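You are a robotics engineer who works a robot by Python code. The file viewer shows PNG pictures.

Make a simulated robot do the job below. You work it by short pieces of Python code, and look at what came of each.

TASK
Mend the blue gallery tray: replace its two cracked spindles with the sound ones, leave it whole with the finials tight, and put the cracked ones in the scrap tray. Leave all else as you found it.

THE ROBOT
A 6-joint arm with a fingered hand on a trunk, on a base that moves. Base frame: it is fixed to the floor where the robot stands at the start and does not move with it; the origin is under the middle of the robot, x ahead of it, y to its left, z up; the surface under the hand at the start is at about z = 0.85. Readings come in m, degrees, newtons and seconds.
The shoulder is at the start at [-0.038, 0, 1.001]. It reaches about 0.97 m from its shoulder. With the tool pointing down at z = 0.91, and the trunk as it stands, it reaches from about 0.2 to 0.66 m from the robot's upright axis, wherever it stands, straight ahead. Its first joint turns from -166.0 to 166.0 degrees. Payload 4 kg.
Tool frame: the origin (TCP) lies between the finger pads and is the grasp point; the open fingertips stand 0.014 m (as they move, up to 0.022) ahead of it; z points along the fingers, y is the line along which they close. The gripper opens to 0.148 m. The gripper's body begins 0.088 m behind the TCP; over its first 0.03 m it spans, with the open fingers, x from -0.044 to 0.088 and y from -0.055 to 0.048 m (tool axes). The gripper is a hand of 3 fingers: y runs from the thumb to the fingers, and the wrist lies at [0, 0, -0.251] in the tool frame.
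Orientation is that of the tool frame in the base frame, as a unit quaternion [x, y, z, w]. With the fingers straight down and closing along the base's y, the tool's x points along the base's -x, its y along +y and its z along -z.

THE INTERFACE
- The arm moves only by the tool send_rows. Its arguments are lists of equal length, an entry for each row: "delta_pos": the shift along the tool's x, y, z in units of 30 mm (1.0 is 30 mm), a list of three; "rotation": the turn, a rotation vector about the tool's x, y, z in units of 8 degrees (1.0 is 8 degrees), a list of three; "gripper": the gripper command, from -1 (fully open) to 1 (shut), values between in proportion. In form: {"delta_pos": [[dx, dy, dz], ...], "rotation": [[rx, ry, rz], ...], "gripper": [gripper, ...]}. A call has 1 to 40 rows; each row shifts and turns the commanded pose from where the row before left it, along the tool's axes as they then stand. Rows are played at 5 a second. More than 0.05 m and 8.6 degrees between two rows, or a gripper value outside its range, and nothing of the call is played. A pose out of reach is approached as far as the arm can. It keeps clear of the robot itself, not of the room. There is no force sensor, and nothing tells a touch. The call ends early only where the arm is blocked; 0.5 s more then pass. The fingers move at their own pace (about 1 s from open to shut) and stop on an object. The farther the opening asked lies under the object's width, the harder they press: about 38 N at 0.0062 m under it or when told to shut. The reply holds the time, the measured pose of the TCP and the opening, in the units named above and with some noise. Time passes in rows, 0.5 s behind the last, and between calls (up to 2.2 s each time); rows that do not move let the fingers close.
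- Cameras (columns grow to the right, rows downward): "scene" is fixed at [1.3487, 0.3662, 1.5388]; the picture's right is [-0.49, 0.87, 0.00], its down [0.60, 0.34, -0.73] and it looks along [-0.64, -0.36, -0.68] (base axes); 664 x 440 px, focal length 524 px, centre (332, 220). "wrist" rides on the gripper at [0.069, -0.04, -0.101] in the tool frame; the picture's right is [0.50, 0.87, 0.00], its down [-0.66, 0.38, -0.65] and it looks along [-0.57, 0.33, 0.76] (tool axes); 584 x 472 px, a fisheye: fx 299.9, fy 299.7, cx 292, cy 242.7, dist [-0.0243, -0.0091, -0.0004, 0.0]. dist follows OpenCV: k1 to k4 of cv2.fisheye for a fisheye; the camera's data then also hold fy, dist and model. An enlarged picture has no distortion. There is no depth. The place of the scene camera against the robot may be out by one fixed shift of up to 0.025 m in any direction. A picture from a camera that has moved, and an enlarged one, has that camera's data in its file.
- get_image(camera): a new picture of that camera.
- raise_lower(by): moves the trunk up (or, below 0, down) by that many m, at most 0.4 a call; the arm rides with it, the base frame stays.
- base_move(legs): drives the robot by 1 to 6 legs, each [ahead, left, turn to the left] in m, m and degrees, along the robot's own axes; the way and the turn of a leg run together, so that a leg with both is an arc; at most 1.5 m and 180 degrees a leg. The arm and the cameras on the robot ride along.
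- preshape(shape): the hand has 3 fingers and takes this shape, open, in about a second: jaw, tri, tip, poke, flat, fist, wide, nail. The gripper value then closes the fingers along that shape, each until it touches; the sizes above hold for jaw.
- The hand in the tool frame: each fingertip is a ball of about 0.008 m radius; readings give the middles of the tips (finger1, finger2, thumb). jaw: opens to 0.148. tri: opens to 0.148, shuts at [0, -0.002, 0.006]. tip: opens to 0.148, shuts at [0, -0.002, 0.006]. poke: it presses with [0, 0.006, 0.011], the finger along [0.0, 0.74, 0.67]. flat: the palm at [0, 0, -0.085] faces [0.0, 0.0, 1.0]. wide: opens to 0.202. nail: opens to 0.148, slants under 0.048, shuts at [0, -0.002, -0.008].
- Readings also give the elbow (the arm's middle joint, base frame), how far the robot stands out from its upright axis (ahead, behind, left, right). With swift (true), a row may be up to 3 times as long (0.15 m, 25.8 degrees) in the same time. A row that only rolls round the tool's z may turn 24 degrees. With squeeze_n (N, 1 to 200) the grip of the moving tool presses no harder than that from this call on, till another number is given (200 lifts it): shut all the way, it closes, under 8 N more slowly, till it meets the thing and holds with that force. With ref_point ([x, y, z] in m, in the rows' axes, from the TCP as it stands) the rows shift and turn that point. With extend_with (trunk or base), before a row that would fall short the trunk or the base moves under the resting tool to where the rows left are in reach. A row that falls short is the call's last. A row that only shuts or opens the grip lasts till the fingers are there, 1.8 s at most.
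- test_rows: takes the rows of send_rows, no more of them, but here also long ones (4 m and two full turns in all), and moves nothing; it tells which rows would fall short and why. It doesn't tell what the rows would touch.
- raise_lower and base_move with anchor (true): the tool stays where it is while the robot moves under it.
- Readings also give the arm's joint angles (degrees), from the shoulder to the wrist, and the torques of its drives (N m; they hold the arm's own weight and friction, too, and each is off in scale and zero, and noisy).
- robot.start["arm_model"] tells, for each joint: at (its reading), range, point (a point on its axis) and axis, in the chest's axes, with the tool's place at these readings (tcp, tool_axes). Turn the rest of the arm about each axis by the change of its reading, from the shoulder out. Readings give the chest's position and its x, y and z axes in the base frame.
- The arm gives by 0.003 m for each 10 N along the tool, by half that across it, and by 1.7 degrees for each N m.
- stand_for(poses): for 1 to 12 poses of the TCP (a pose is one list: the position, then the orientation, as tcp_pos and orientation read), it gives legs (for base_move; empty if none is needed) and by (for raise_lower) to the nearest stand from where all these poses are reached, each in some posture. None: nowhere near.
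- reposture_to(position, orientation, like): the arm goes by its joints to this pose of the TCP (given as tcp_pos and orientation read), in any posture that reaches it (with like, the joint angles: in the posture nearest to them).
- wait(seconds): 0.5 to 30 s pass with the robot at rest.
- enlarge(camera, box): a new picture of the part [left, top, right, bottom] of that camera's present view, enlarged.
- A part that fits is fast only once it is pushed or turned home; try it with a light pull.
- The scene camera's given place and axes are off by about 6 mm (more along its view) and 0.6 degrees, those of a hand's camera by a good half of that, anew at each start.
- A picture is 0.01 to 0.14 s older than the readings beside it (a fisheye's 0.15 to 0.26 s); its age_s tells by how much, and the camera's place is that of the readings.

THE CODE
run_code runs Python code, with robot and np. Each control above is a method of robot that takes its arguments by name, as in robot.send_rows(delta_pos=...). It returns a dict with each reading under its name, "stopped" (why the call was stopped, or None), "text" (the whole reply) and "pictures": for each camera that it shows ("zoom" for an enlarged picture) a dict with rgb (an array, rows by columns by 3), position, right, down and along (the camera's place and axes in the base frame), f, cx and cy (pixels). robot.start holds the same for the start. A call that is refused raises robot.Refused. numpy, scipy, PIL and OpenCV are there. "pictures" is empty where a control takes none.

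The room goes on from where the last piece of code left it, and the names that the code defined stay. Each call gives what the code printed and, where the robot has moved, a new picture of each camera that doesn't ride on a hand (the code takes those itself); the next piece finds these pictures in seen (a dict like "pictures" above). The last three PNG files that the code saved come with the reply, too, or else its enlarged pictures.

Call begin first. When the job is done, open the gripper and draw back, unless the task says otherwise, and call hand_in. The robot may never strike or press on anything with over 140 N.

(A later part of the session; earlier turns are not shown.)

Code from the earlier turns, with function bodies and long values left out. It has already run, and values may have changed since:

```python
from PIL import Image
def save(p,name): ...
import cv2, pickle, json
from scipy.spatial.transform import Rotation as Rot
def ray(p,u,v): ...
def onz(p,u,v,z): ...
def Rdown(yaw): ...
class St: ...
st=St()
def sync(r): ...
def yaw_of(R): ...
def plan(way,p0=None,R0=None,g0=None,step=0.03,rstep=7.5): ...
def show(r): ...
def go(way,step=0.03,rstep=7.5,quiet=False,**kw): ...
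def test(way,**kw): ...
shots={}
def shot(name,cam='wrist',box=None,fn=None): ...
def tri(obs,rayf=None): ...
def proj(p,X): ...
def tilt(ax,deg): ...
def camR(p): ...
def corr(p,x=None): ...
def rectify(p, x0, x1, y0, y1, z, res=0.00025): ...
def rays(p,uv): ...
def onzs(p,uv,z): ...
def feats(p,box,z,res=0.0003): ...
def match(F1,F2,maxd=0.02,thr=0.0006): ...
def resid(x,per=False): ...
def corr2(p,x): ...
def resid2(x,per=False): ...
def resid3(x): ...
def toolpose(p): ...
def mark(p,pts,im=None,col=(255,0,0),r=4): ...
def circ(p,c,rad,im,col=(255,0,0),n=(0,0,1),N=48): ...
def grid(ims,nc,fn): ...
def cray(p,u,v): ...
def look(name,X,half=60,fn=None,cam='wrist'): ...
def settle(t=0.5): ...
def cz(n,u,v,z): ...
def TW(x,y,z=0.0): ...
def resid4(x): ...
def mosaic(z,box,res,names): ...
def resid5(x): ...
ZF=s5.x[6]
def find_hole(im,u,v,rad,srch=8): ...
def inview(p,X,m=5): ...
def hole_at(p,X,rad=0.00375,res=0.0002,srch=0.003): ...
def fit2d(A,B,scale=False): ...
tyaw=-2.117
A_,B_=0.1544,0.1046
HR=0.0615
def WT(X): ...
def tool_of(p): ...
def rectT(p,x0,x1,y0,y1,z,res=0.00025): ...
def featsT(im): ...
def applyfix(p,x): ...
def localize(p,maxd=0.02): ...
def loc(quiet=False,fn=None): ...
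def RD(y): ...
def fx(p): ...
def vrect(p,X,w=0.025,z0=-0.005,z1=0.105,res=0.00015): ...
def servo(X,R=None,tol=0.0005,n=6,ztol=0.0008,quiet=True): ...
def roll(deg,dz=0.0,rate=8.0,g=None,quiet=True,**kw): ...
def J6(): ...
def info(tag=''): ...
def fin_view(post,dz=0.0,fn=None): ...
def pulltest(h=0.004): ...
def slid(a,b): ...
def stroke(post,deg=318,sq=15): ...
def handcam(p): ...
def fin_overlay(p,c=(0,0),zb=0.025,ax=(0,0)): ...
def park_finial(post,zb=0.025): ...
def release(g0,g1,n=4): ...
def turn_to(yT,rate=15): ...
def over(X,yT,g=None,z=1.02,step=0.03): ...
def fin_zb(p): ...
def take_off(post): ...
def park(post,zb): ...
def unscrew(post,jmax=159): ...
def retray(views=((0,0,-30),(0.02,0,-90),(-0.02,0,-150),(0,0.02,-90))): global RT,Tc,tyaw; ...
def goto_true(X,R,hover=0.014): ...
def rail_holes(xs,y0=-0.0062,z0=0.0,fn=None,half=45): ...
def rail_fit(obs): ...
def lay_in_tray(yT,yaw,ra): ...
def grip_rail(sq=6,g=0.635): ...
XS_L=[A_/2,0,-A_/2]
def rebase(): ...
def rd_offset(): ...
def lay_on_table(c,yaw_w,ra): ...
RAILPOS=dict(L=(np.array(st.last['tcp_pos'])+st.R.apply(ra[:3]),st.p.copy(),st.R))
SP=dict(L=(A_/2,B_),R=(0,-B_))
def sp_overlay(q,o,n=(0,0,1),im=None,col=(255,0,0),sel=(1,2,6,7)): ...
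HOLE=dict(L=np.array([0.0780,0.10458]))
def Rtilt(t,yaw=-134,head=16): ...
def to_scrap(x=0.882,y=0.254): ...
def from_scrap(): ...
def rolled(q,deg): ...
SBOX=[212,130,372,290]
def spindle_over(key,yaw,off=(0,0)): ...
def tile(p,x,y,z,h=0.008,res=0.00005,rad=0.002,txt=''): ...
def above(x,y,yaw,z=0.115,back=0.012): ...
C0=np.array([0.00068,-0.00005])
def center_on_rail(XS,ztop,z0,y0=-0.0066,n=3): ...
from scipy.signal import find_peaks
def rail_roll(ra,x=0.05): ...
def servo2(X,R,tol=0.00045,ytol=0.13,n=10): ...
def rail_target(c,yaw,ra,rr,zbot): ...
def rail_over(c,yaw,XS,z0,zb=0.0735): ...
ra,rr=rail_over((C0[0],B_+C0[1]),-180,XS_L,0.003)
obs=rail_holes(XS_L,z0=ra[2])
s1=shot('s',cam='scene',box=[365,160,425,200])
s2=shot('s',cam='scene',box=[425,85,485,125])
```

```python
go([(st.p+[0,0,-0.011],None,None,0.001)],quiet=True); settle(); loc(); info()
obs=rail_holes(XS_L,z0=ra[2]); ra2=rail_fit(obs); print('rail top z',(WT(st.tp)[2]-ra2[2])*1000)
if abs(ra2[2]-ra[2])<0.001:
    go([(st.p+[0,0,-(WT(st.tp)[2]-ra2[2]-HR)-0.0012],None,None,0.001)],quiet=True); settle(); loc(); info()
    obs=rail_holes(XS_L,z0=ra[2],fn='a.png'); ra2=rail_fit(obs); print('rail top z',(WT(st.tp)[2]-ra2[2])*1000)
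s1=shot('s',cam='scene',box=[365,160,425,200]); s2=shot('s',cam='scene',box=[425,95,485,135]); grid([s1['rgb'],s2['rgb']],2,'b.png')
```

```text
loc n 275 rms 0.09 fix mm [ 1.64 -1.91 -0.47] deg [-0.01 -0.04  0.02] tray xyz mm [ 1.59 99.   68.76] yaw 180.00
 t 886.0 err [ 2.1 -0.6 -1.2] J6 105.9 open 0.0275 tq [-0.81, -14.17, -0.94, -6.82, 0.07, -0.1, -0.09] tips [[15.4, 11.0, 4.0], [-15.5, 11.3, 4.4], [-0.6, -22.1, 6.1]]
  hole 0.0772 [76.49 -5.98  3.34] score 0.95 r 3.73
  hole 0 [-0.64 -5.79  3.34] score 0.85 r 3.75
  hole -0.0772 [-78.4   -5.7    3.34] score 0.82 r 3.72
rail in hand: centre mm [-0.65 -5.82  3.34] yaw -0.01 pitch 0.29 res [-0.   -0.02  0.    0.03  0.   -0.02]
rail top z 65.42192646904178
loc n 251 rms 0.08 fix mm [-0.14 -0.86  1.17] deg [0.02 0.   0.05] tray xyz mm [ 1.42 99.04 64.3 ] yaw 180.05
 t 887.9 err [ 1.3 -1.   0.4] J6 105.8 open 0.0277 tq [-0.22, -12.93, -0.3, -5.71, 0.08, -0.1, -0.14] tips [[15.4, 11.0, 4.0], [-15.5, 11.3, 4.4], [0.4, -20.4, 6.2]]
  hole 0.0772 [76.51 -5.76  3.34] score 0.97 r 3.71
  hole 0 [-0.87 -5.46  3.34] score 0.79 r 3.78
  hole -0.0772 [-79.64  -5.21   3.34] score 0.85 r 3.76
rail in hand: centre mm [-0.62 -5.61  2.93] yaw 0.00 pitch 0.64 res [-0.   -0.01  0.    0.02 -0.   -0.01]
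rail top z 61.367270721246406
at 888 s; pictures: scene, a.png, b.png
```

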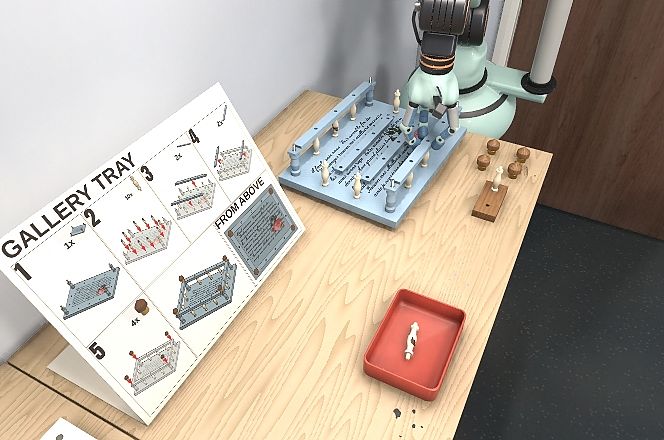

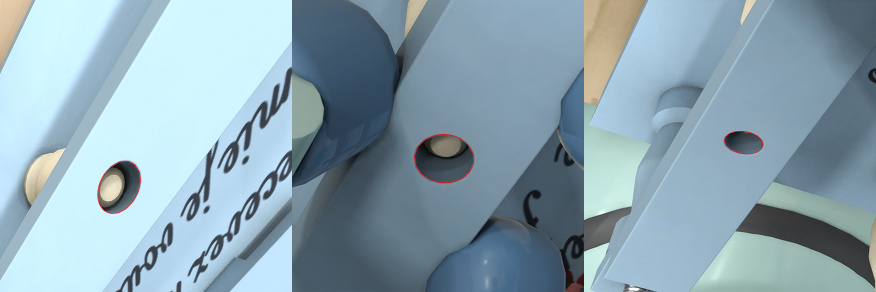

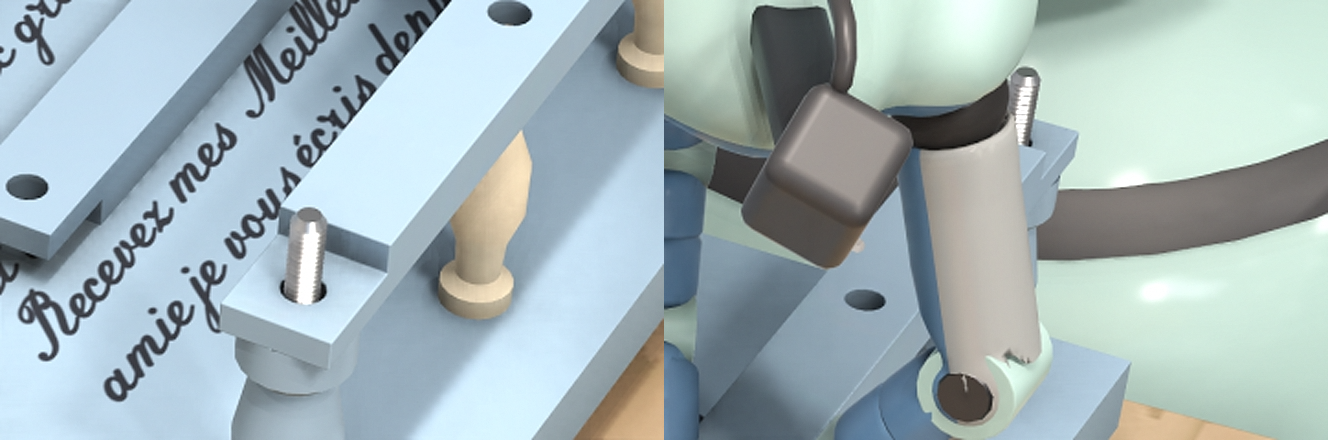

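```python
release(0.58,0.35,3); settle()
go([(st.p+[0,0,0.02],None,None,0.005),([st.p[0],st.p[1],1.0],None,None,0.02)],quiet=True)
X=TW(0,-B_-0.0060,HR-0.0015)
over(X,-180,0.25,z=1.0); goto_true(X,RD(-180)); servo(X,RD(-180),tol=0.0006); loc(fn='c.png')
obs=rail_holes(XS_L,z0=-0.0015); ra=rail_fit(obs)
grip_rail(); loc()
go([(st.p+[0,0,0.005],None,None,0.001)],quiet=True); settle(); info(); loc()
obs=rail_holes(XS_L,z0=-0.001,fn='a.png'); ra=rail_fit(obs)
shot('s',cam='scene',box=[270,70,420,170],fn='b.png')
```

```text
loc n 371 rms 0.10 fix mm [ 0.55  1.02 -0.52] deg [-0.01 -0.01  0.03] tray xyz mm [   2.36 -111.13  119.95] yaw 180.07
servo 2 left mm [ 0.12 -0.32  0.09] deg [-0.18 -0.05 -0.04] fix [ 0.9  0.1 -0. ] -0.04
loc n 211 rms 0.08 fix mm [ 0.95  0.14 -0.04] deg [-0.01  0.01 -0.04] tray xyz mm [  -0.13 -110.28   59.92] yaw 180.04
  hole 0.0772 [77.26 -5.24 -1.5 ] score 0.94 r 3.73
  hole 0 [ 0.12 -5.49 -1.5 ] score 0.83 r 3.73
  hole -0.0772 [-76.84  -5.67  -1.5 ] score 0.88 r 3.67
rail in hand: centre mm [ 0.06 -5.43 -1.41] yaw 0.13 pitch -0.08 res [ 0.    0.01 -0.   -0.02 -0.    0.01]
grip t 901.6 err [ 1.7 -0.8 -2.1] J6 73.0 open 0.031 tq [0.24, -14.3, -0.8, -6.61, 0.1, -0.11, -0.16] tips [[15.5, 10.7, 4.3], [-15.1, 10.5, 2.5], [0.1, -23.3, 5.5]]
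grip t 903.1 err [ 1.7 -0.8 -1.6] J6 72.9 open 0.0274 tq [0.36, -13.54, -0.39, -6.06, 0.06, 0.05, -0.17] tips [[13.2, 10.0, 3.8], [-13.7, 10.7, 4.4], [-0.3, -21.4, 6.2]]
loc n 279 rms 0.09 fix mm [0.97 0.21 0.05] deg [-0.01  0.01 -0.04] tray xyz mm [  -0.09 -110.17   60.18] yaw 180.04
 t 905.1 err [ 1.4 -1.4 -3. ] J6 73.0 open 0.0278 tq [0.58, -14.18, -0.45, -6.29, 0.05, -0.11, -0.18] tips [[15.7, 11.1, 4.9], [-16.3, 11.0, 5.3], [0.3, -23.4, 6.4]]
loc n 287 rms 0.09 fix mm [ 0.55 -0.21  0.75] deg [-0.02 -0.01  0.06] tray xyz mm [  -0.03 -110.41   64.5 ] yaw 180.05
  hole 0.0772 [77.08 -6.54 -1.  ] score 0.96 r 3.74
  hole 0 [ 0.46 -6.82 -1.  ] score 0.87 r 3.68
  hole -0.0772 [-74.48  -7.13  -1.  ] score 0.88 r 3.57
rail in hand: centre mm [-0.14 -6.53 -0.08] yaw -0.03 pitch -0.78 res [ 0.   -0.   -0.    0.01  0.   -0.  ]
at 905 s; pictures: scene, c.png, a.png, b.png
```

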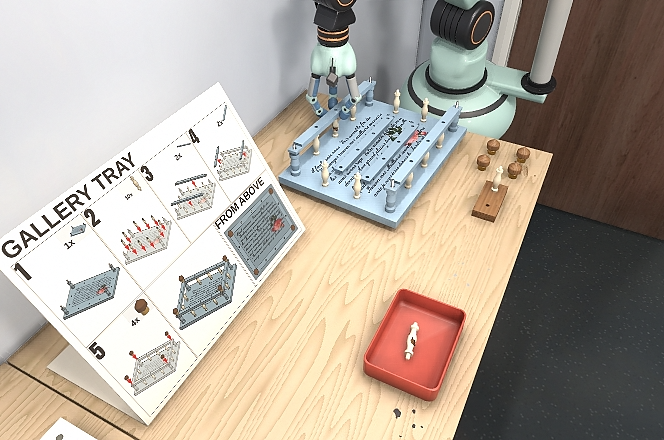

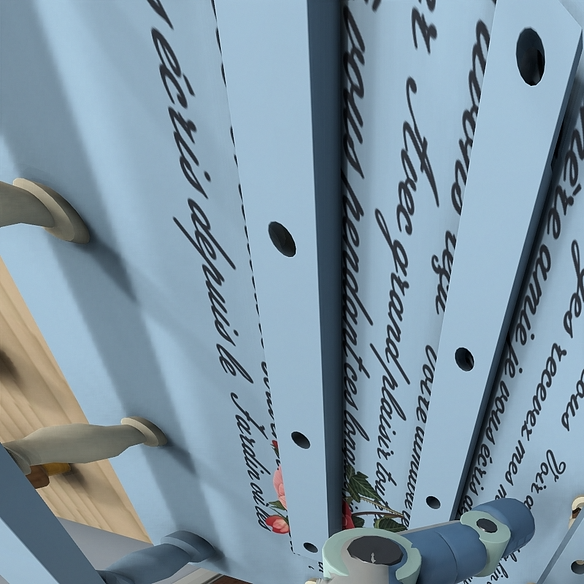

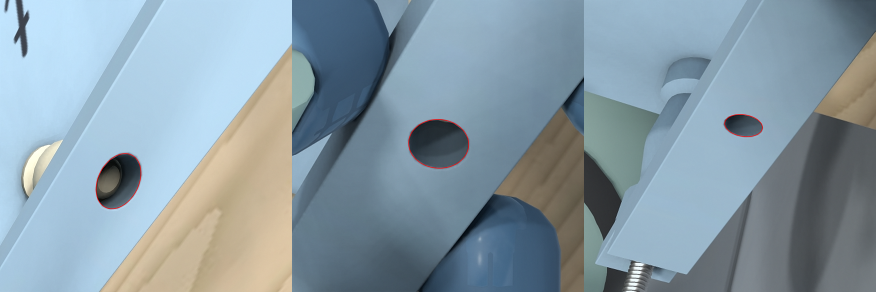

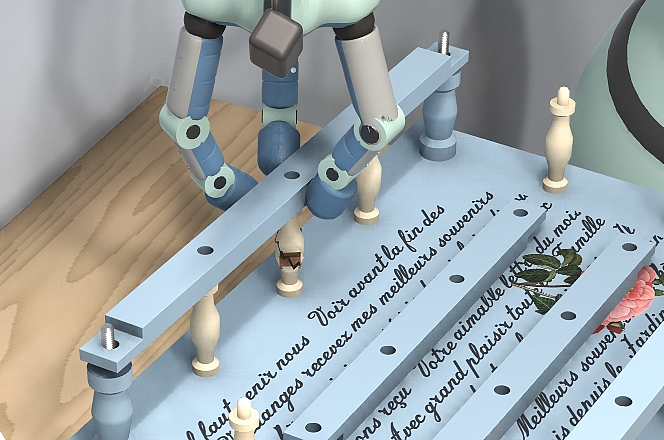

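```python
for k in range(5):
    go([(st.p+[0,0,0.005],None,None,0.0012)],quiet=True); settle()
    obs=rail_holes(XS_L,z0=ra[2]); ra=rail_fit(obs)
    if abs(ra[4])>0.04 or ra[2]>0.003: break
else:
    go([(st.p+[0,0,0.025],None,None,0.005)],quiet=True); settle(); obs=rail_holes(XS_L,z0=ra[2]); ra=rail_fit(obs)
info(); loc()
shot('s',cam='scene',box=[270,60,420,160],fn='b.png')
```

```text
hole 0.0772 [77.24 -6.13 -0.08] score 0.95 r 3.77
  hole 0 [-0.22 -6.34 -0.08] score 0.88 r 3.73
  hole -0.0772 [-76.45  -6.5   -0.08] score 0.89 r 3.64
rail in hand: centre mm [-0.1  -6.38 -0.25] yaw -0.04 pitch -0.56 res [ 0.    0.01 -0.   -0.02  0.    0.01]
  hole 0.0772 [77.04 -6.19 -0.25] score 0.93 r 3.71
  hole 0 [ 0.24 -6.34 -0.25] score 0.84 r 3.69
  hole -0.0772 [-75.96  -6.5   -0.25] score 0.86 r 3.64
rail in hand: centre mm [-0.13 -6.16  0.31] yaw 0.02 pitch -0.28 res [-0. -0. -0.  0.  0. -0.]
  hole 0.0772 [77.06 -6.07  0.31] score 0.90 r 3.72
  hole 0 [ 0.37 -6.28  0.31] score 0.86 r 3.67
  hole -0.0772 [-75.82  -6.48   0.31] score 0.85 r 3.63
rail in hand: centre mm [-0.08 -6.05  1.01] yaw 0.08 pitch -0.24 res [-0.  0.  0. -0.  0.  0.]
  hole 0.0772 [77.15 -5.85  1.01] score 0.85 r 3.77
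  hole 0 [-0.1  -6.01  1.01] score 0.86 r 3.72
  hole -0.0772 [-76.73  -6.32   1.01] score 0.85 r 3.66
rail in hand: centre mm [-0.11 -6.05  1.02] yaw 0.08 pitch -0.29 res [-0.   -0.03  0.    0.05  0.   -0.03]
  hole 0.0772 [77.16 -5.85  1.02] score 0.88 r 3.77
  hole 0 [-0.11 -6.    1.02] score 0.86 r 3.72
  hole -0.0772 [-76.74  -6.31   1.02] score 0.85 r 3.66
rail in hand: centre mm [-0.11 -6.06  1.01] yaw 0.08 pitch -0.29 res [-0.   -0.03  0.    0.05  0.   -0.03]
  hole 0.0772 [77.12 -5.79  1.01] score 0.94 r 3.74
  hole 0 [-0.1  -6.01  1.01] score 0.84 r 3.72
  hole -0.0772 [-76.71  -6.31   1.01] score 0.89 r 3.65
rail in hand: centre mm [-0.13 -6.02  1.06] yaw 0.10 pitch -0.29 res [-0.   -0.01  0.    0.03  0.   -0.01]
 t 916.5 err [ 1.6 -1.9 -2.3] J6 73.1 open 0.0258 tq [0.44, -13.6, -0.57, -7.02, 0.08, -0.05, -0.15] tips [[16.7, 11.2, 4.8], [-17.1, 11.1, 5.4], [-0.2, -22.8, 6.2]]
loc n 378 rms 0.10 fix mm [0.91 0.9  0.16] deg [ 0.  -0.   0.1] tray xyz mm [  -0.2  -110.46  114.39] yaw 180.06
at 917 s; pictures: scene, b.png
```

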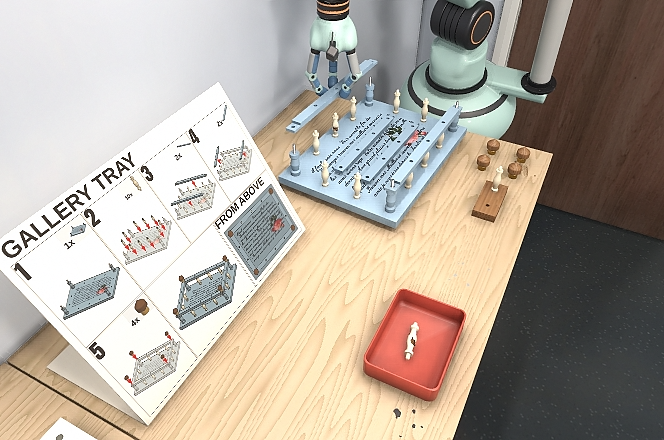

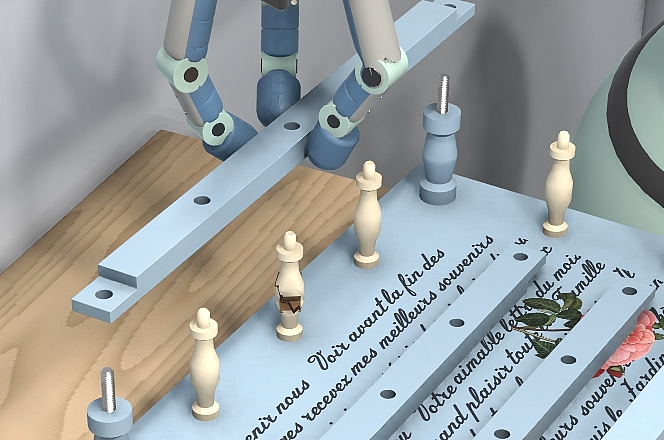

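```python
lay_on_table((0.612,0.181),-180,ra)
release(0.58,0.42,3); settle(); info()
obs=rail_holes(XS_L,z0=0.003); ra=rail_fit(obs)
RAILPOS['R']=(np.array(st.last['tcp_pos'])+st.R.apply(ra[:3]),st.p.copy(),st.R)
go([(st.p+[0,0,0.02],None,None,0.005),([st.p[0],st.p[1],1.0],None,None,0.02)],quiet=True)
SP['R']=(C0[0],-B_)
X=TW(*SP['R'],0.029); YR=-180
over(X,YR,0.5,z=1.0); goto_true(X+[0,0,0.035],RD(YR),hover=0.01); settle(); loc()
go([(X+(st.p-st.tp),None,None,0.005)],quiet=True)
servo(X,RD(YR),tol=0.0005)
a=sp_overlay(fx(shot('x',box=SBOX)),TW(*SP['R'],0))
go([(None,None,0.65),(None,None,0.72),(None,None,0.78),(None,None,1)],squeeze_n=4,quiet=True); settle(1.0); info()
go([(st.p+[0,0,0.005],None,None,0.001)],quiet=True); settle(); info(); loc()
b=sp_overlay(handcam(shot('x',box=SBOX)),[0,0,0.029],(0,0,-1))
grid([a,b],2,'a.png')
shot('s',cam='scene',box=[295,100,375,153],fn='b.png')
```

```text
offset [ 0.6376 -0.5435  0.7333]
 t 929.8 err [0.6 0.1 2. ] J6 108.9 open 0.0258 tq [-1.2, -18.77, -0.41, -5.39, -0.03, 0.03, -0.14] tips [[15.8, 10.8, 5.4], [-17.1, 11.1, 5.4], [0.3, -22.3, 6.2]]
 t 932.0 err [ 0.7 -1.1  0.5] J6 109.0 open 0.04 tq [-1.18, -19.52, -0.31, -6.07, 0.12, -0.19, -0.06] tips [[18.1, 10.0, 3.3], [-18.6, 10.7, 2.8], [0.1, -25.6, 4.8]]
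  hole 0.0772 [77.27 -6.08  3.  ] score 0.93 r 3.73
  hole 0 [-0.45 -5.92  3.  ] score 0.78 r 3.77
  hole -0.0772 [-79.15  -5.84   3.  ] score 0.82 r 3.76
rail in hand: centre mm [ 0.05 -6.2   2.21] yaw 0.06 pitch 0.45 res [-0.   -0.01  0.    0.03 -0.   -0.01]
loc n 379 rms 0.10 fix mm [0.3  0.47 0.05] deg [ 0.   -0.01  0.12] tray xyz mm [  -1.18 -103.27  120.68] yaw 180.02
loc n 281 rms 0.08 fix mm [ 0.2  -0.01 -0.54] deg [-0.   -0.01  0.08] tray xyz mm [   1.14 -104.82   64.67] yaw 180.02
servo 2 left mm [-0.34 -0.06  0.38] deg [ 0.04  0.1  -0.01] fix [-0.1  0.3 -0. ] 0.11
 t 948.7 err [-0.5 -0.1 -1.7] J6 74.0 open 0.0181 tq [0.2, -14.34, -0.45, -5.87, 0.03, -0.09, -0.15] tips [[11.6, 6.9, 3.5], [-11.1, 6.6, 3.7], [-0.4, -15.2, 4.2]]
 t 950.4 err [ 0.4  0.9 -2. ] J6 74.0 open 0.0173 tq [0.35, -14.02, -0.62, -6.11, 0.14, -0.08, -0.1] tips [[12.6, 6.6, 4.7], [-11.1, 5.6, 4.9], [-0.4, -15.2, 4.2]]
loc n 255 rms 0.08 fix mm [-1.2   0.46  1.29] deg [-0.01 -0.01  0.05] tray xyz mm [   0.88 -104.53   33.25] yaw 180.02
at 950 s; pictures: scene, a.png, b.png
```

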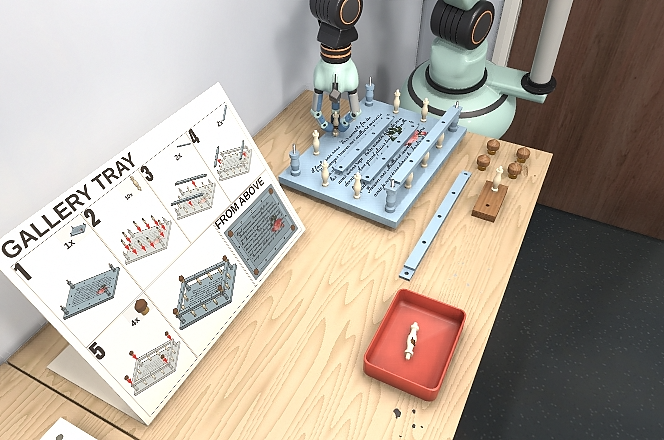

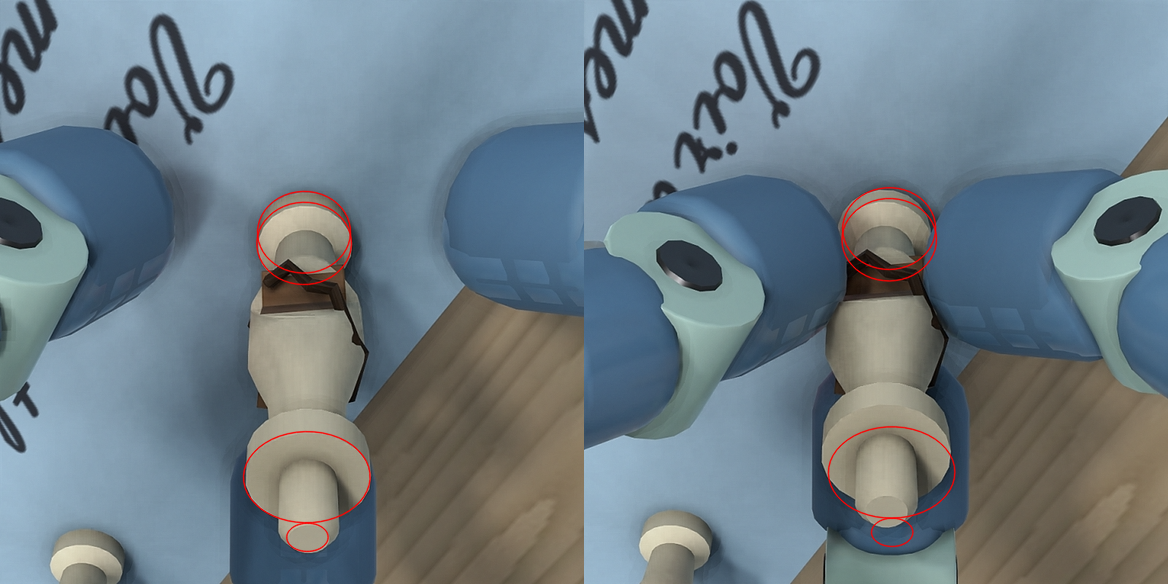

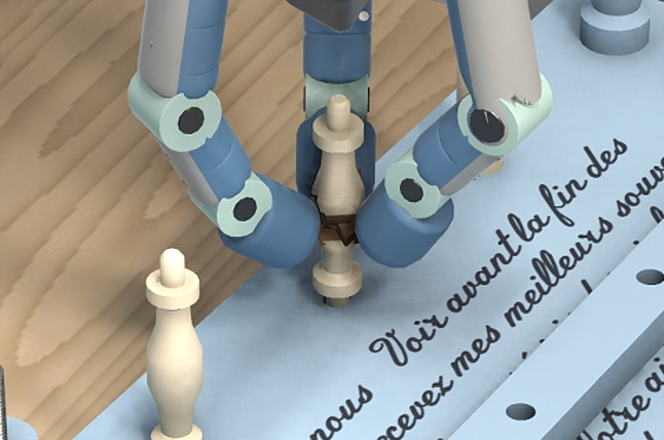

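```python
go([(st.p+[0,0,0.012],None,None,0.002),(st.p+[0,0,0.035],None,None,0.006)],quiet=True); settle(); loc()
p=fx(look('x',TW(*SP['R'],0),half=50)); Xh,sc_,rr_=hole_at(p,TW(*SP['R'],0),rad=0.0034); print(WT(Xh)*1000,sc_,rr_); HOLE['R']=WT(Xh)[:2]
go([([st.p[0],st.p[1],1.03],None,None,0.015),([0.5,0.05,1.03],None,None,0.02)],quiet=True)
def to_scrap(x,y,z):
    go([([0.62,0.2,1.03],None,None,0.02)],quiet=True); turn_to(-134-tyaw)
    go([([0.72,0.22,1.0],Rtilt(43),None,0.015),([x,y,0.95],None,None,0.02),([x,y,0.91],None,None,0.01)],quiet=True); settle()
    e=rd_offset(); print(e*1000); st.p=st.p+e
    go([([x,y,z],None,None,0.005)]); settle()
to_scrap(0.882,0.261,0.896)
shot('x',fn='a.png'); shot('s',cam='scene',box=[330,250,510,410],fn='b.png')
```

```text
loc n 346 rms 0.09 fix mm [-0.29  0.58  0.74] deg [-0.01 -0.    0.03] tray xyz mm [   0.27 -103.93   67.8 ] yaw 180.01
[   0.7831 -104.364     0.    ] 0.9285710453987122 0.00336690528315241
[-0.3 -0.2  0.6]
t 966.3 tcp [0.8823, 0.2626, 0.8985] err mm [0.3 1.6 2.5] rot err [-0.18 -0.52 -0.12] open 0.0172 J [-17.7, 52.4, 0.0, 42.5, -7.2, 31.0, 64.7] stopped None
at 967 s; pictures: scene, a.png, b.png
```

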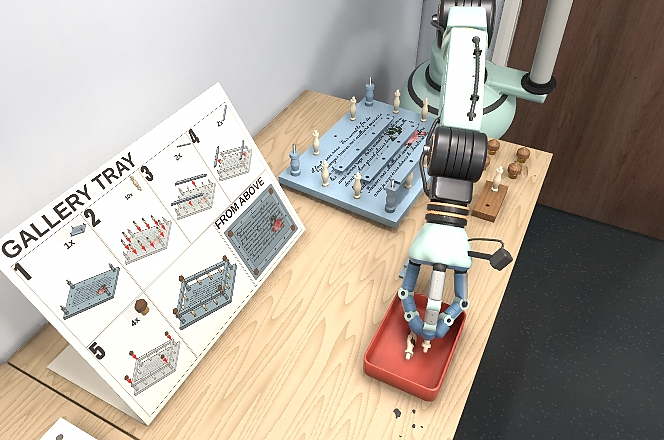

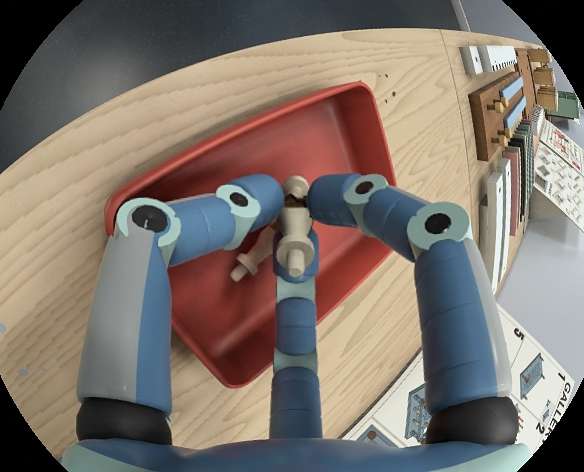

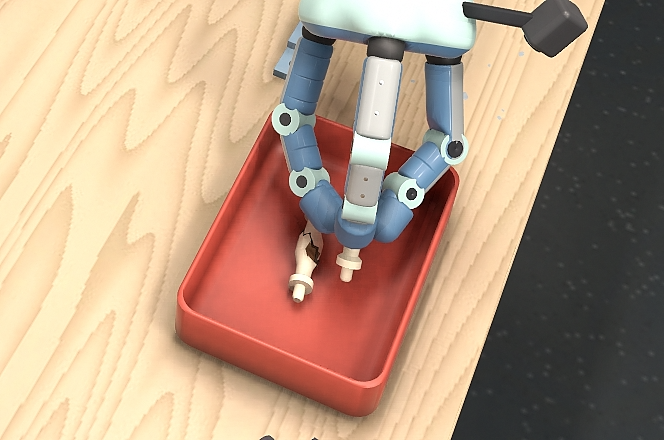

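```python
go([(st.p+[0,-0.002,-0.004],None,None,0.002)],quiet=True)
release(0.72,0.58,3); settle(1.0); shot('x',fn='c.png')
from_scrap()
shot('s',cam='scene',box=[330,280,510,410],fn='b.png')
go([([0.492,0.251,1.0],Rdown(-150),0.5)],quiet=True); settle(); e=rd_offset(); print(e*1000); st.p=st.p+e
go([([0.492,0.251,0.955],None,None,0.01)],quiet=True); settle()
a=shot('sa',box=[202,70,382,250]); roll(120,rate=12); settle(); b=shot('sb',box=[202,70,382,250]); roll(-120,rate=12); settle()
grid([a['rgb'],b['rgb']],2,'a.png'); info()
```

```text
[-2.   0.4 -2.6]
 t 985.1 err [ 1.3  0.6 -0.3] J6 94.2 open 0.0372 tq [-1.68, -15.78, -0.27, -6.68, 0.08, -0.1, -0.15] tips [[23.3, 13.0, 5.9], [-22.9, 12.7, 5.9], [0.3, -25.7, 6.5]]
at 985 s; pictures: scene, c.png, b.png, a.png
```

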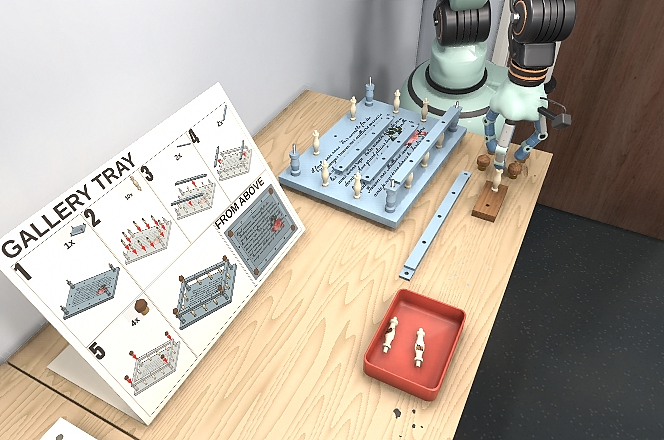

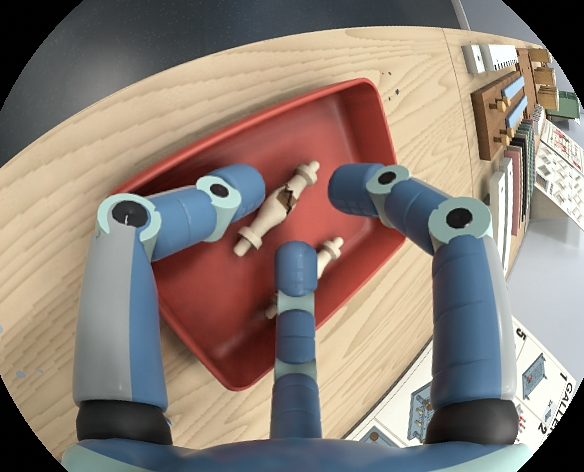

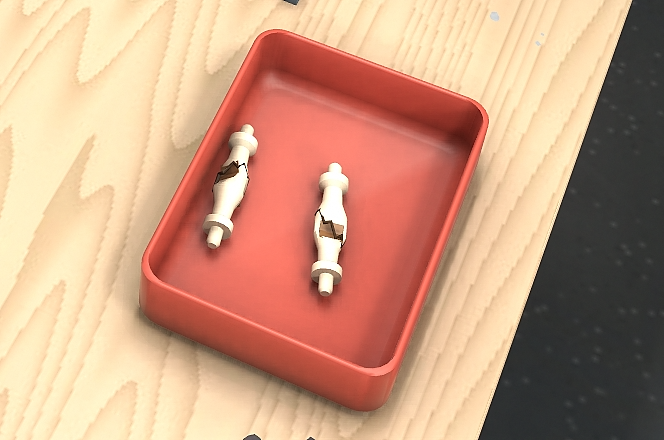

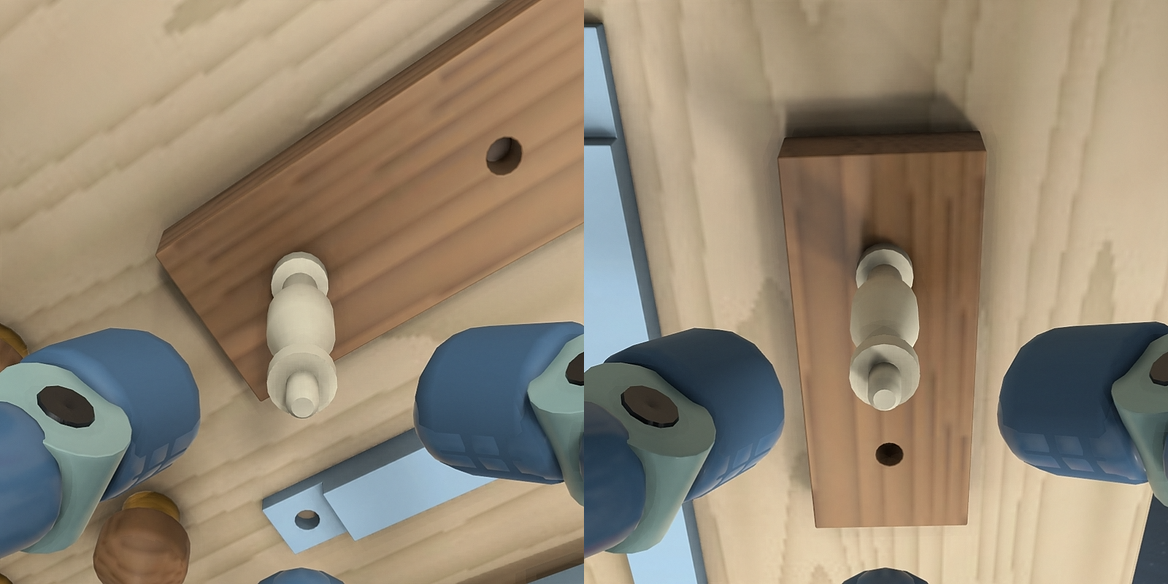

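```python
qa=handcam(shots['sa']); qb=rolled(handcam(shots['sb']),120)
tip,e=tri([(qa,302,408),(qb,301,401)]); print(tip*1000,e)
o=tip+[0,0,0.0573]
grid([sp_overlay(qa,o,(0,0,-1)),sp_overlay(qb,o,(0,0,-1))],2,'a.png')
d=st.R.apply(o-[0,0,0.029]); print('move',d*1000,'holder top',st.p[2]+st.R.apply(o)[2])
go([(st.p+[d[0],d[1],0],None,None),(st.p+d+[0,0,0.01],None,None,0.008),(st.p+d,None,None,0.003)],quiet=True); settle(); info()
p=shot('sc',box=SBOX); Image.fromarray(sp_overlay(handcam(p),[0,0,0.029],(0,0,-1))).save('b.png')
```

```text
[-0.6625  0.1059 31.5429] [0.1851 0.1851]
move [ -0.5208  -0.423  -59.8429] holder top 0.8661571303031687
 t 988.3 err [1.9 0.3 0.3] J6 94.6 open 0.0372 tq [-1.27, -16.13, -0.4, -6.58, 0.04, -0.09, -0.12] tips [[23.3, 13.0, 5.9], [-22.9, 12.7, 5.9], [0.3, -25.7, 6.5]]
at 988 s; pictures: scene, a.png, b.png
```

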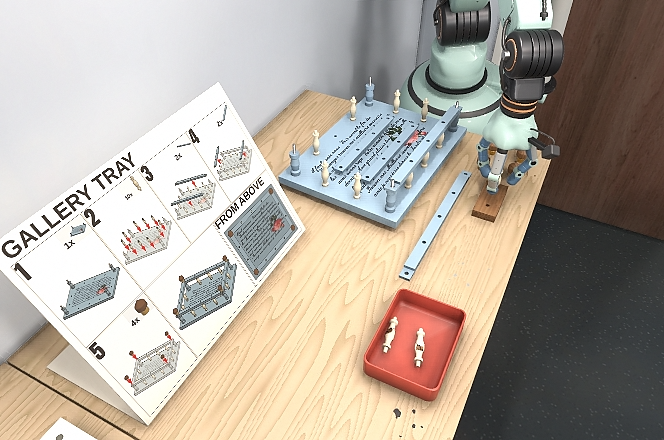

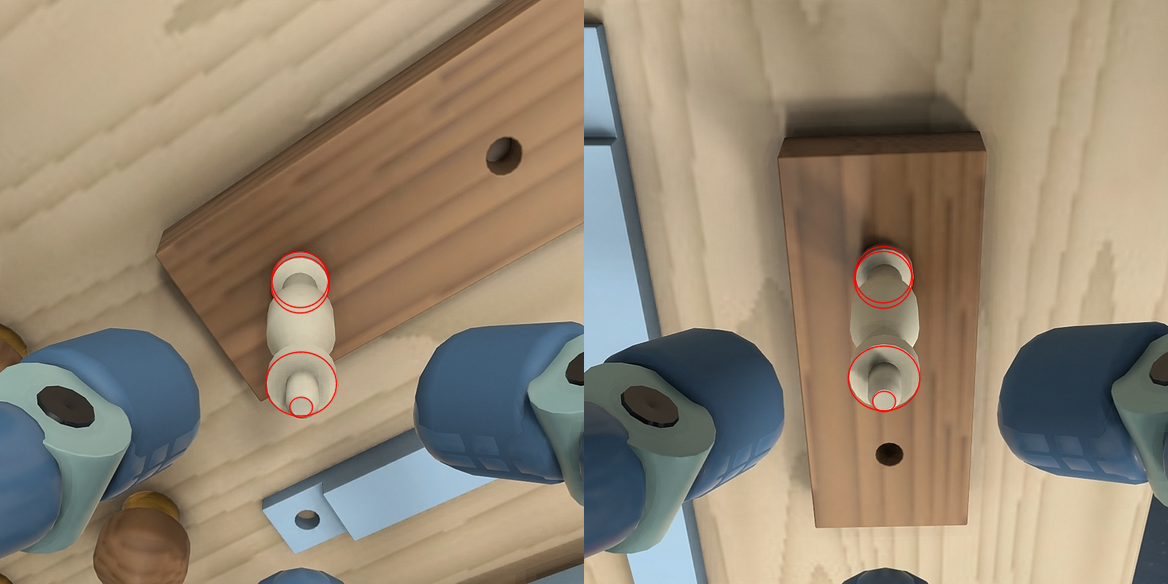

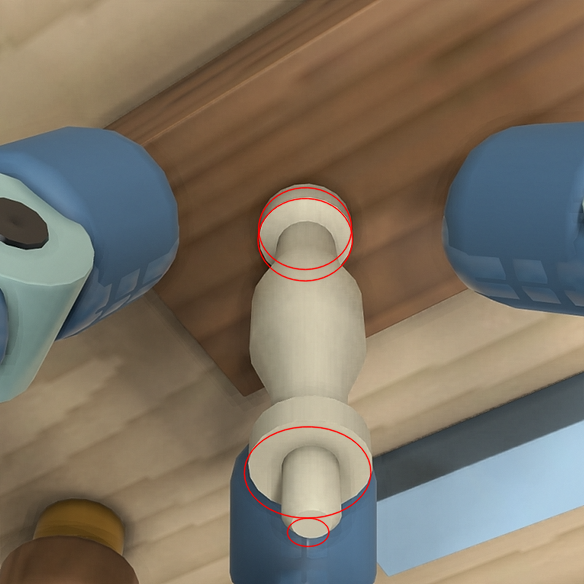

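```python
go([(None,None,0.65),(None,None,0.72),(None,None,0.78)],squeeze_n=4,quiet=True); settle()
go([(None,None,1)],squeeze_n=4,quiet=True); settle(1.0); info()
b=shot('sc',box=SBOX)
go([(st.p+[0,0,0.012],None,None,0.0015),(st.p+[0,0,0.03],None,None,0.005)],quiet=True); settle(); info()
c=shot('sc',box=SBOX)
grid([sp_overlay(handcam(p),[0,0,0.029],(0,0,-1)) for p in (b,c)],2,'c.png')
go([([st.p[0],st.p[1],1.02],None,None,0.015),(TW(0,-0.05,0.141),None,None,0.02)],quiet=True); go([(TW(0,-0.1,0.121),None,None,0.02)],quiet=True)
Xs=spindle_over('R',-180)
shot('s',cam='scene',box=[305,105,365,145],fn='b.png')
```

```text
t 992.5 err [1.9 0.4 0.4] J6 94.6 open 0.0096 tq [-1.28, -16.65, -0.82, -6.08, 0.05, -0.06, -0.15] tips [[12.0, 7.2, 6.2], [-11.4, 7.3, 6.3], [0.0, -11.9, 6.3]]
 t 995.7 err [ 0.4  0.5 -0.6] J6 94.4 open 0.0097 tq [-1.66, -15.4, -0.63, -6.1, 0.08, -0.09, -0.14] tips [[11.0, 6.8, 6.4], [-11.4, 7.3, 6.3], [0.0, -11.9, 6.3]]
loc n 415 rms 0.10 fix mm [ 0.3  -0.36 -1.03] deg [ 0.   -0.01  0.08] tray xyz mm [   2.01 -102.23  121.23] yaw 180.18
loc n 345 rms 0.09 fix mm [ 0.61 -0.19  0.83] deg [ 0.01 -0.02  0.09] tray xyz mm [   0.77 -104.21   56.37] yaw 179.88
hole [   0.8025 -104.3481    0.    ] 0.8920426964759827 0.0033626166505191573
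servo 5 left mm [-0.33 -0.15  0.62] deg [-0.12 -0.1   0.16] fix [-0.  -0.6  0.5] 0.04
at 1013 s; pictures: scene, c.png, a.png, b.png
```

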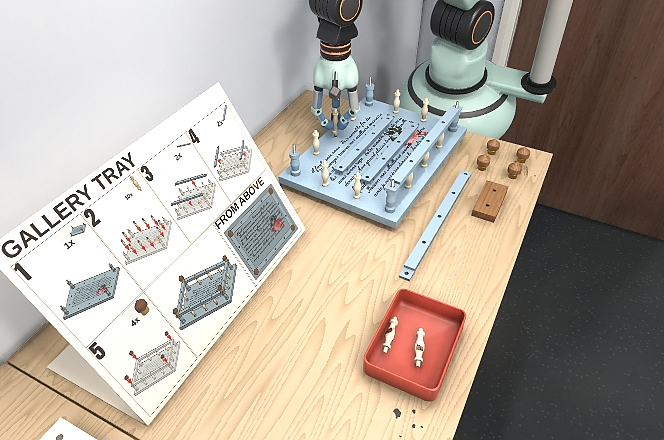

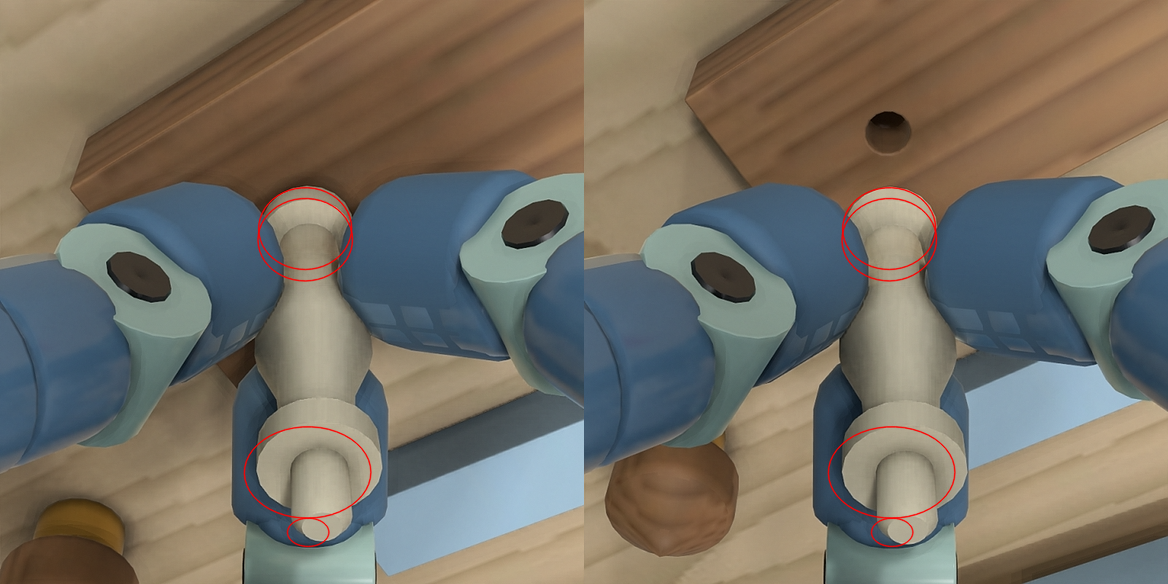

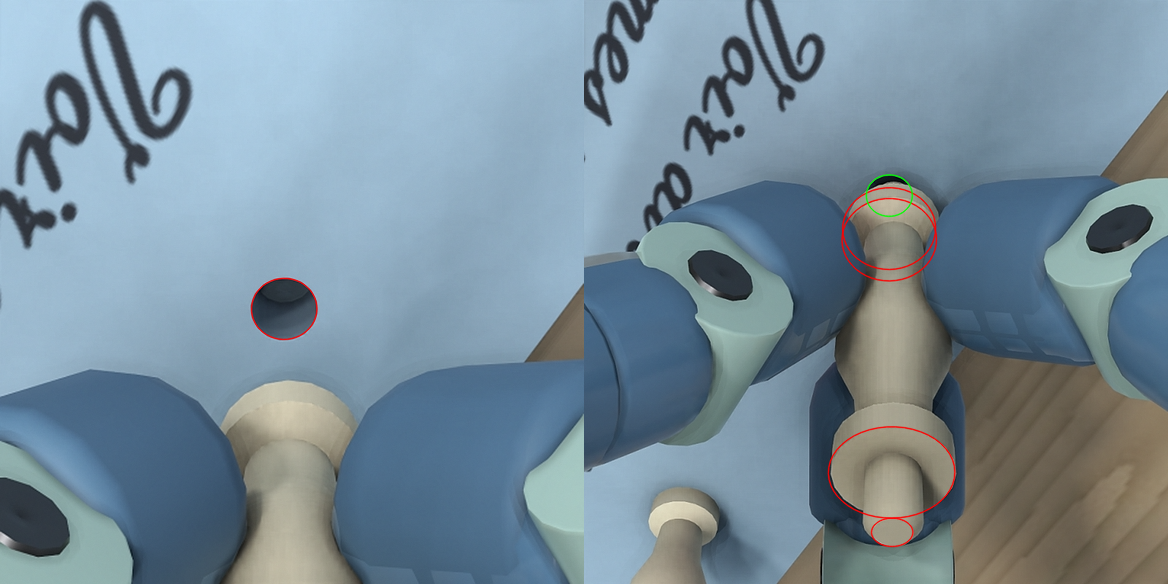

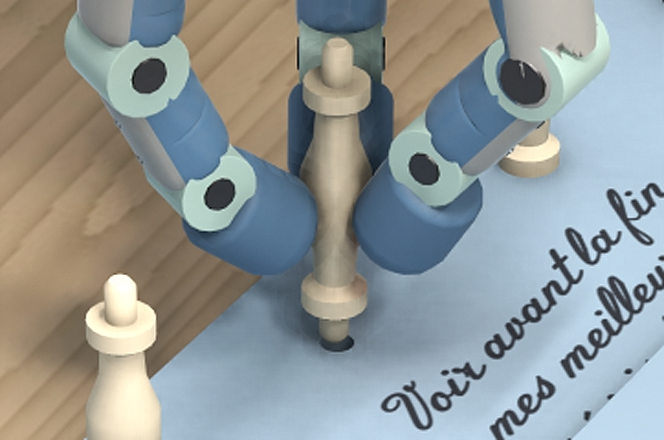

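```python
H=HOLE['R']; X=TW(H[0],H[1],0.0405)-RD(-180).apply([0.0007,0.0004,0])
servo(X,RD(-180),tol=0.0004,n=8)
s1=shot('s',cam='scene',box=[305,105,365,145])
go([(st.p+[0,0,-0.0065],None,None,0.001)],quiet=True); settle(); loc(); info(); a=shot('sc',box=SBOX)
s2=shot('s',cam='scene',box=[305,105,365,145])
grid([sp_overlay(handcam(a),[0,0,0.029],(0,0,-1))],1,'a.png'); grid([s1['rgb'],s2['rgb']],2,'b.png')
```

```text
servo 2 left mm [ 0.29 -0.23 -0.4 ] deg [-0.09 -0.15  0.14] fix [ 0.4 -0.4 -0.1] 0.03
loc n 293 rms 0.09 fix mm [-0.89  0.39  1.32] deg [ 0.01 -0.    0.11] tray xyz mm [   0.14 -103.91   34.5 ] yaw 179.87
 t 1017.5 err [2.1 1.5 2. ] J6 74.1 open 0.0091 tq [0.66, -14.41, -0.32, -5.92, 0.07, -0.06, -0.1] tips [[12.5, 5.6, 6.0], [-10.6, 6.6, 5.8], [-0.4, -13.4, 5.6]]
at 1017 s; pictures: scene, a.png, b.png
```

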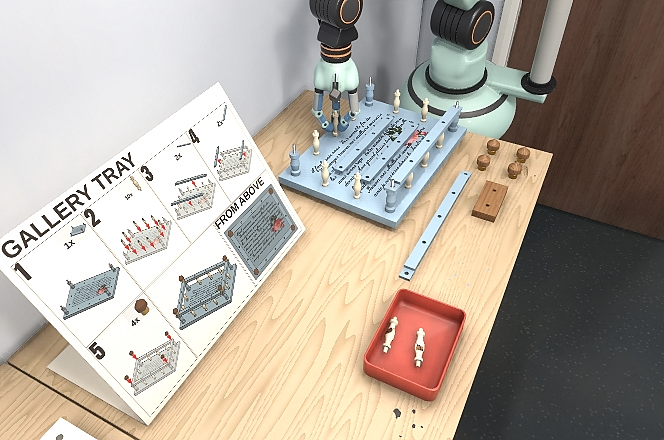

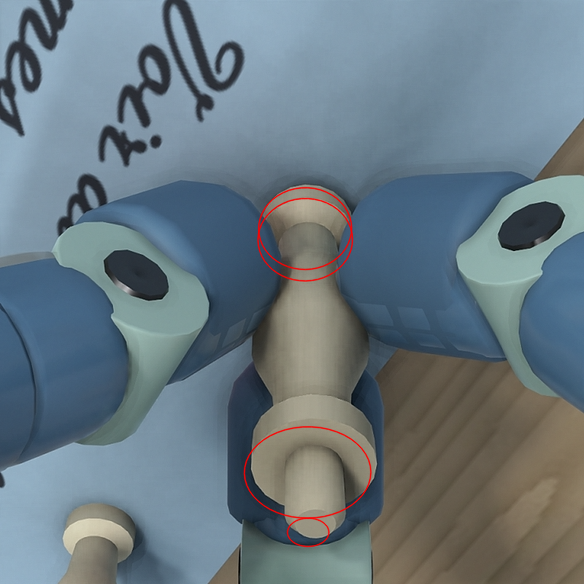

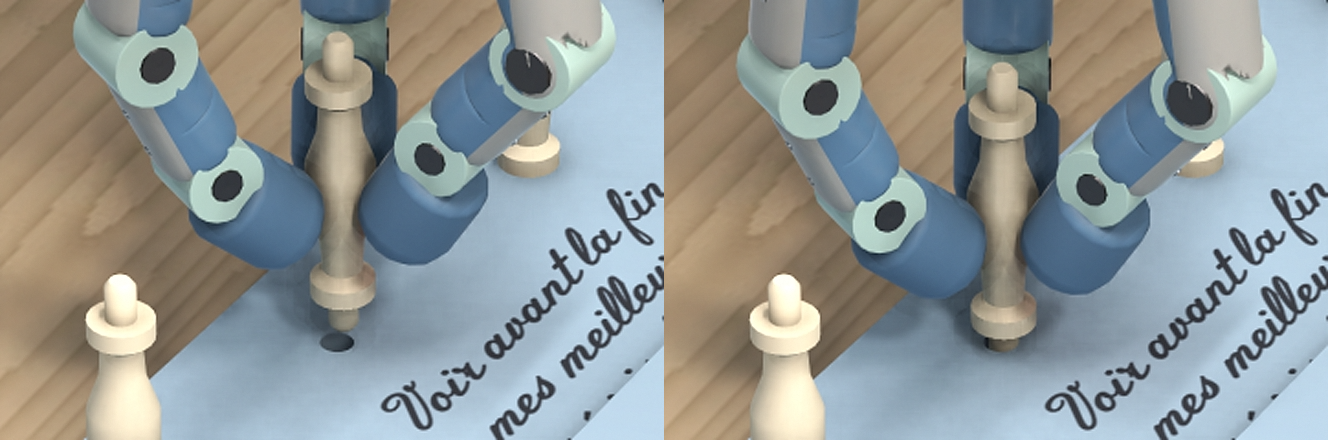

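```python
go([(st.p+[0.0003,-0.0002,-0.0068],None,None,0.001)],quiet=True); settle(); loc(); info(); a=fx(shot('sc',box=SBOX))
s1=shot('s',cam='scene',box=[305,105,365,145])
release(0.8,0.55,4); settle(); loc(); b=fx(shot('sc',box=SBOX))
s2=shot('s',cam='scene',box=[305,105,365,145])
grid([sp_overlay(p,TW(*HOLE['R'],0)) for p in (a,b)],2,'a.png'); grid([s1['rgb'],s2['rgb']],2,'b.png')
```

```text
loc n 258 rms 0.09 fix mm [-0.85  0.05  0.86] deg [-0.01 -0.    0.03] tray xyz mm [   0.37 -103.9    28.78] yaw 179.84
 t 1019.5 err [2.1 2.3 2. ] J6 74.0 open 0.0089 tq [0.32, -12.58, -0.97, -4.64, 0.07, -0.14, -0.13] tips [[10.6, 6.3, 6.1], [-10.6, 6.6, 5.8], [-0.4, -13.4, 5.6]]
loc n 212 rms 0.09 fix mm [0.21 0.65 0.85] deg [-0.01 -0.01  0.1 ] tray xyz mm [   0.33 -103.9    27.28] yaw 179.85
at 1022 s; pictures: scene, a.png, b.png
```

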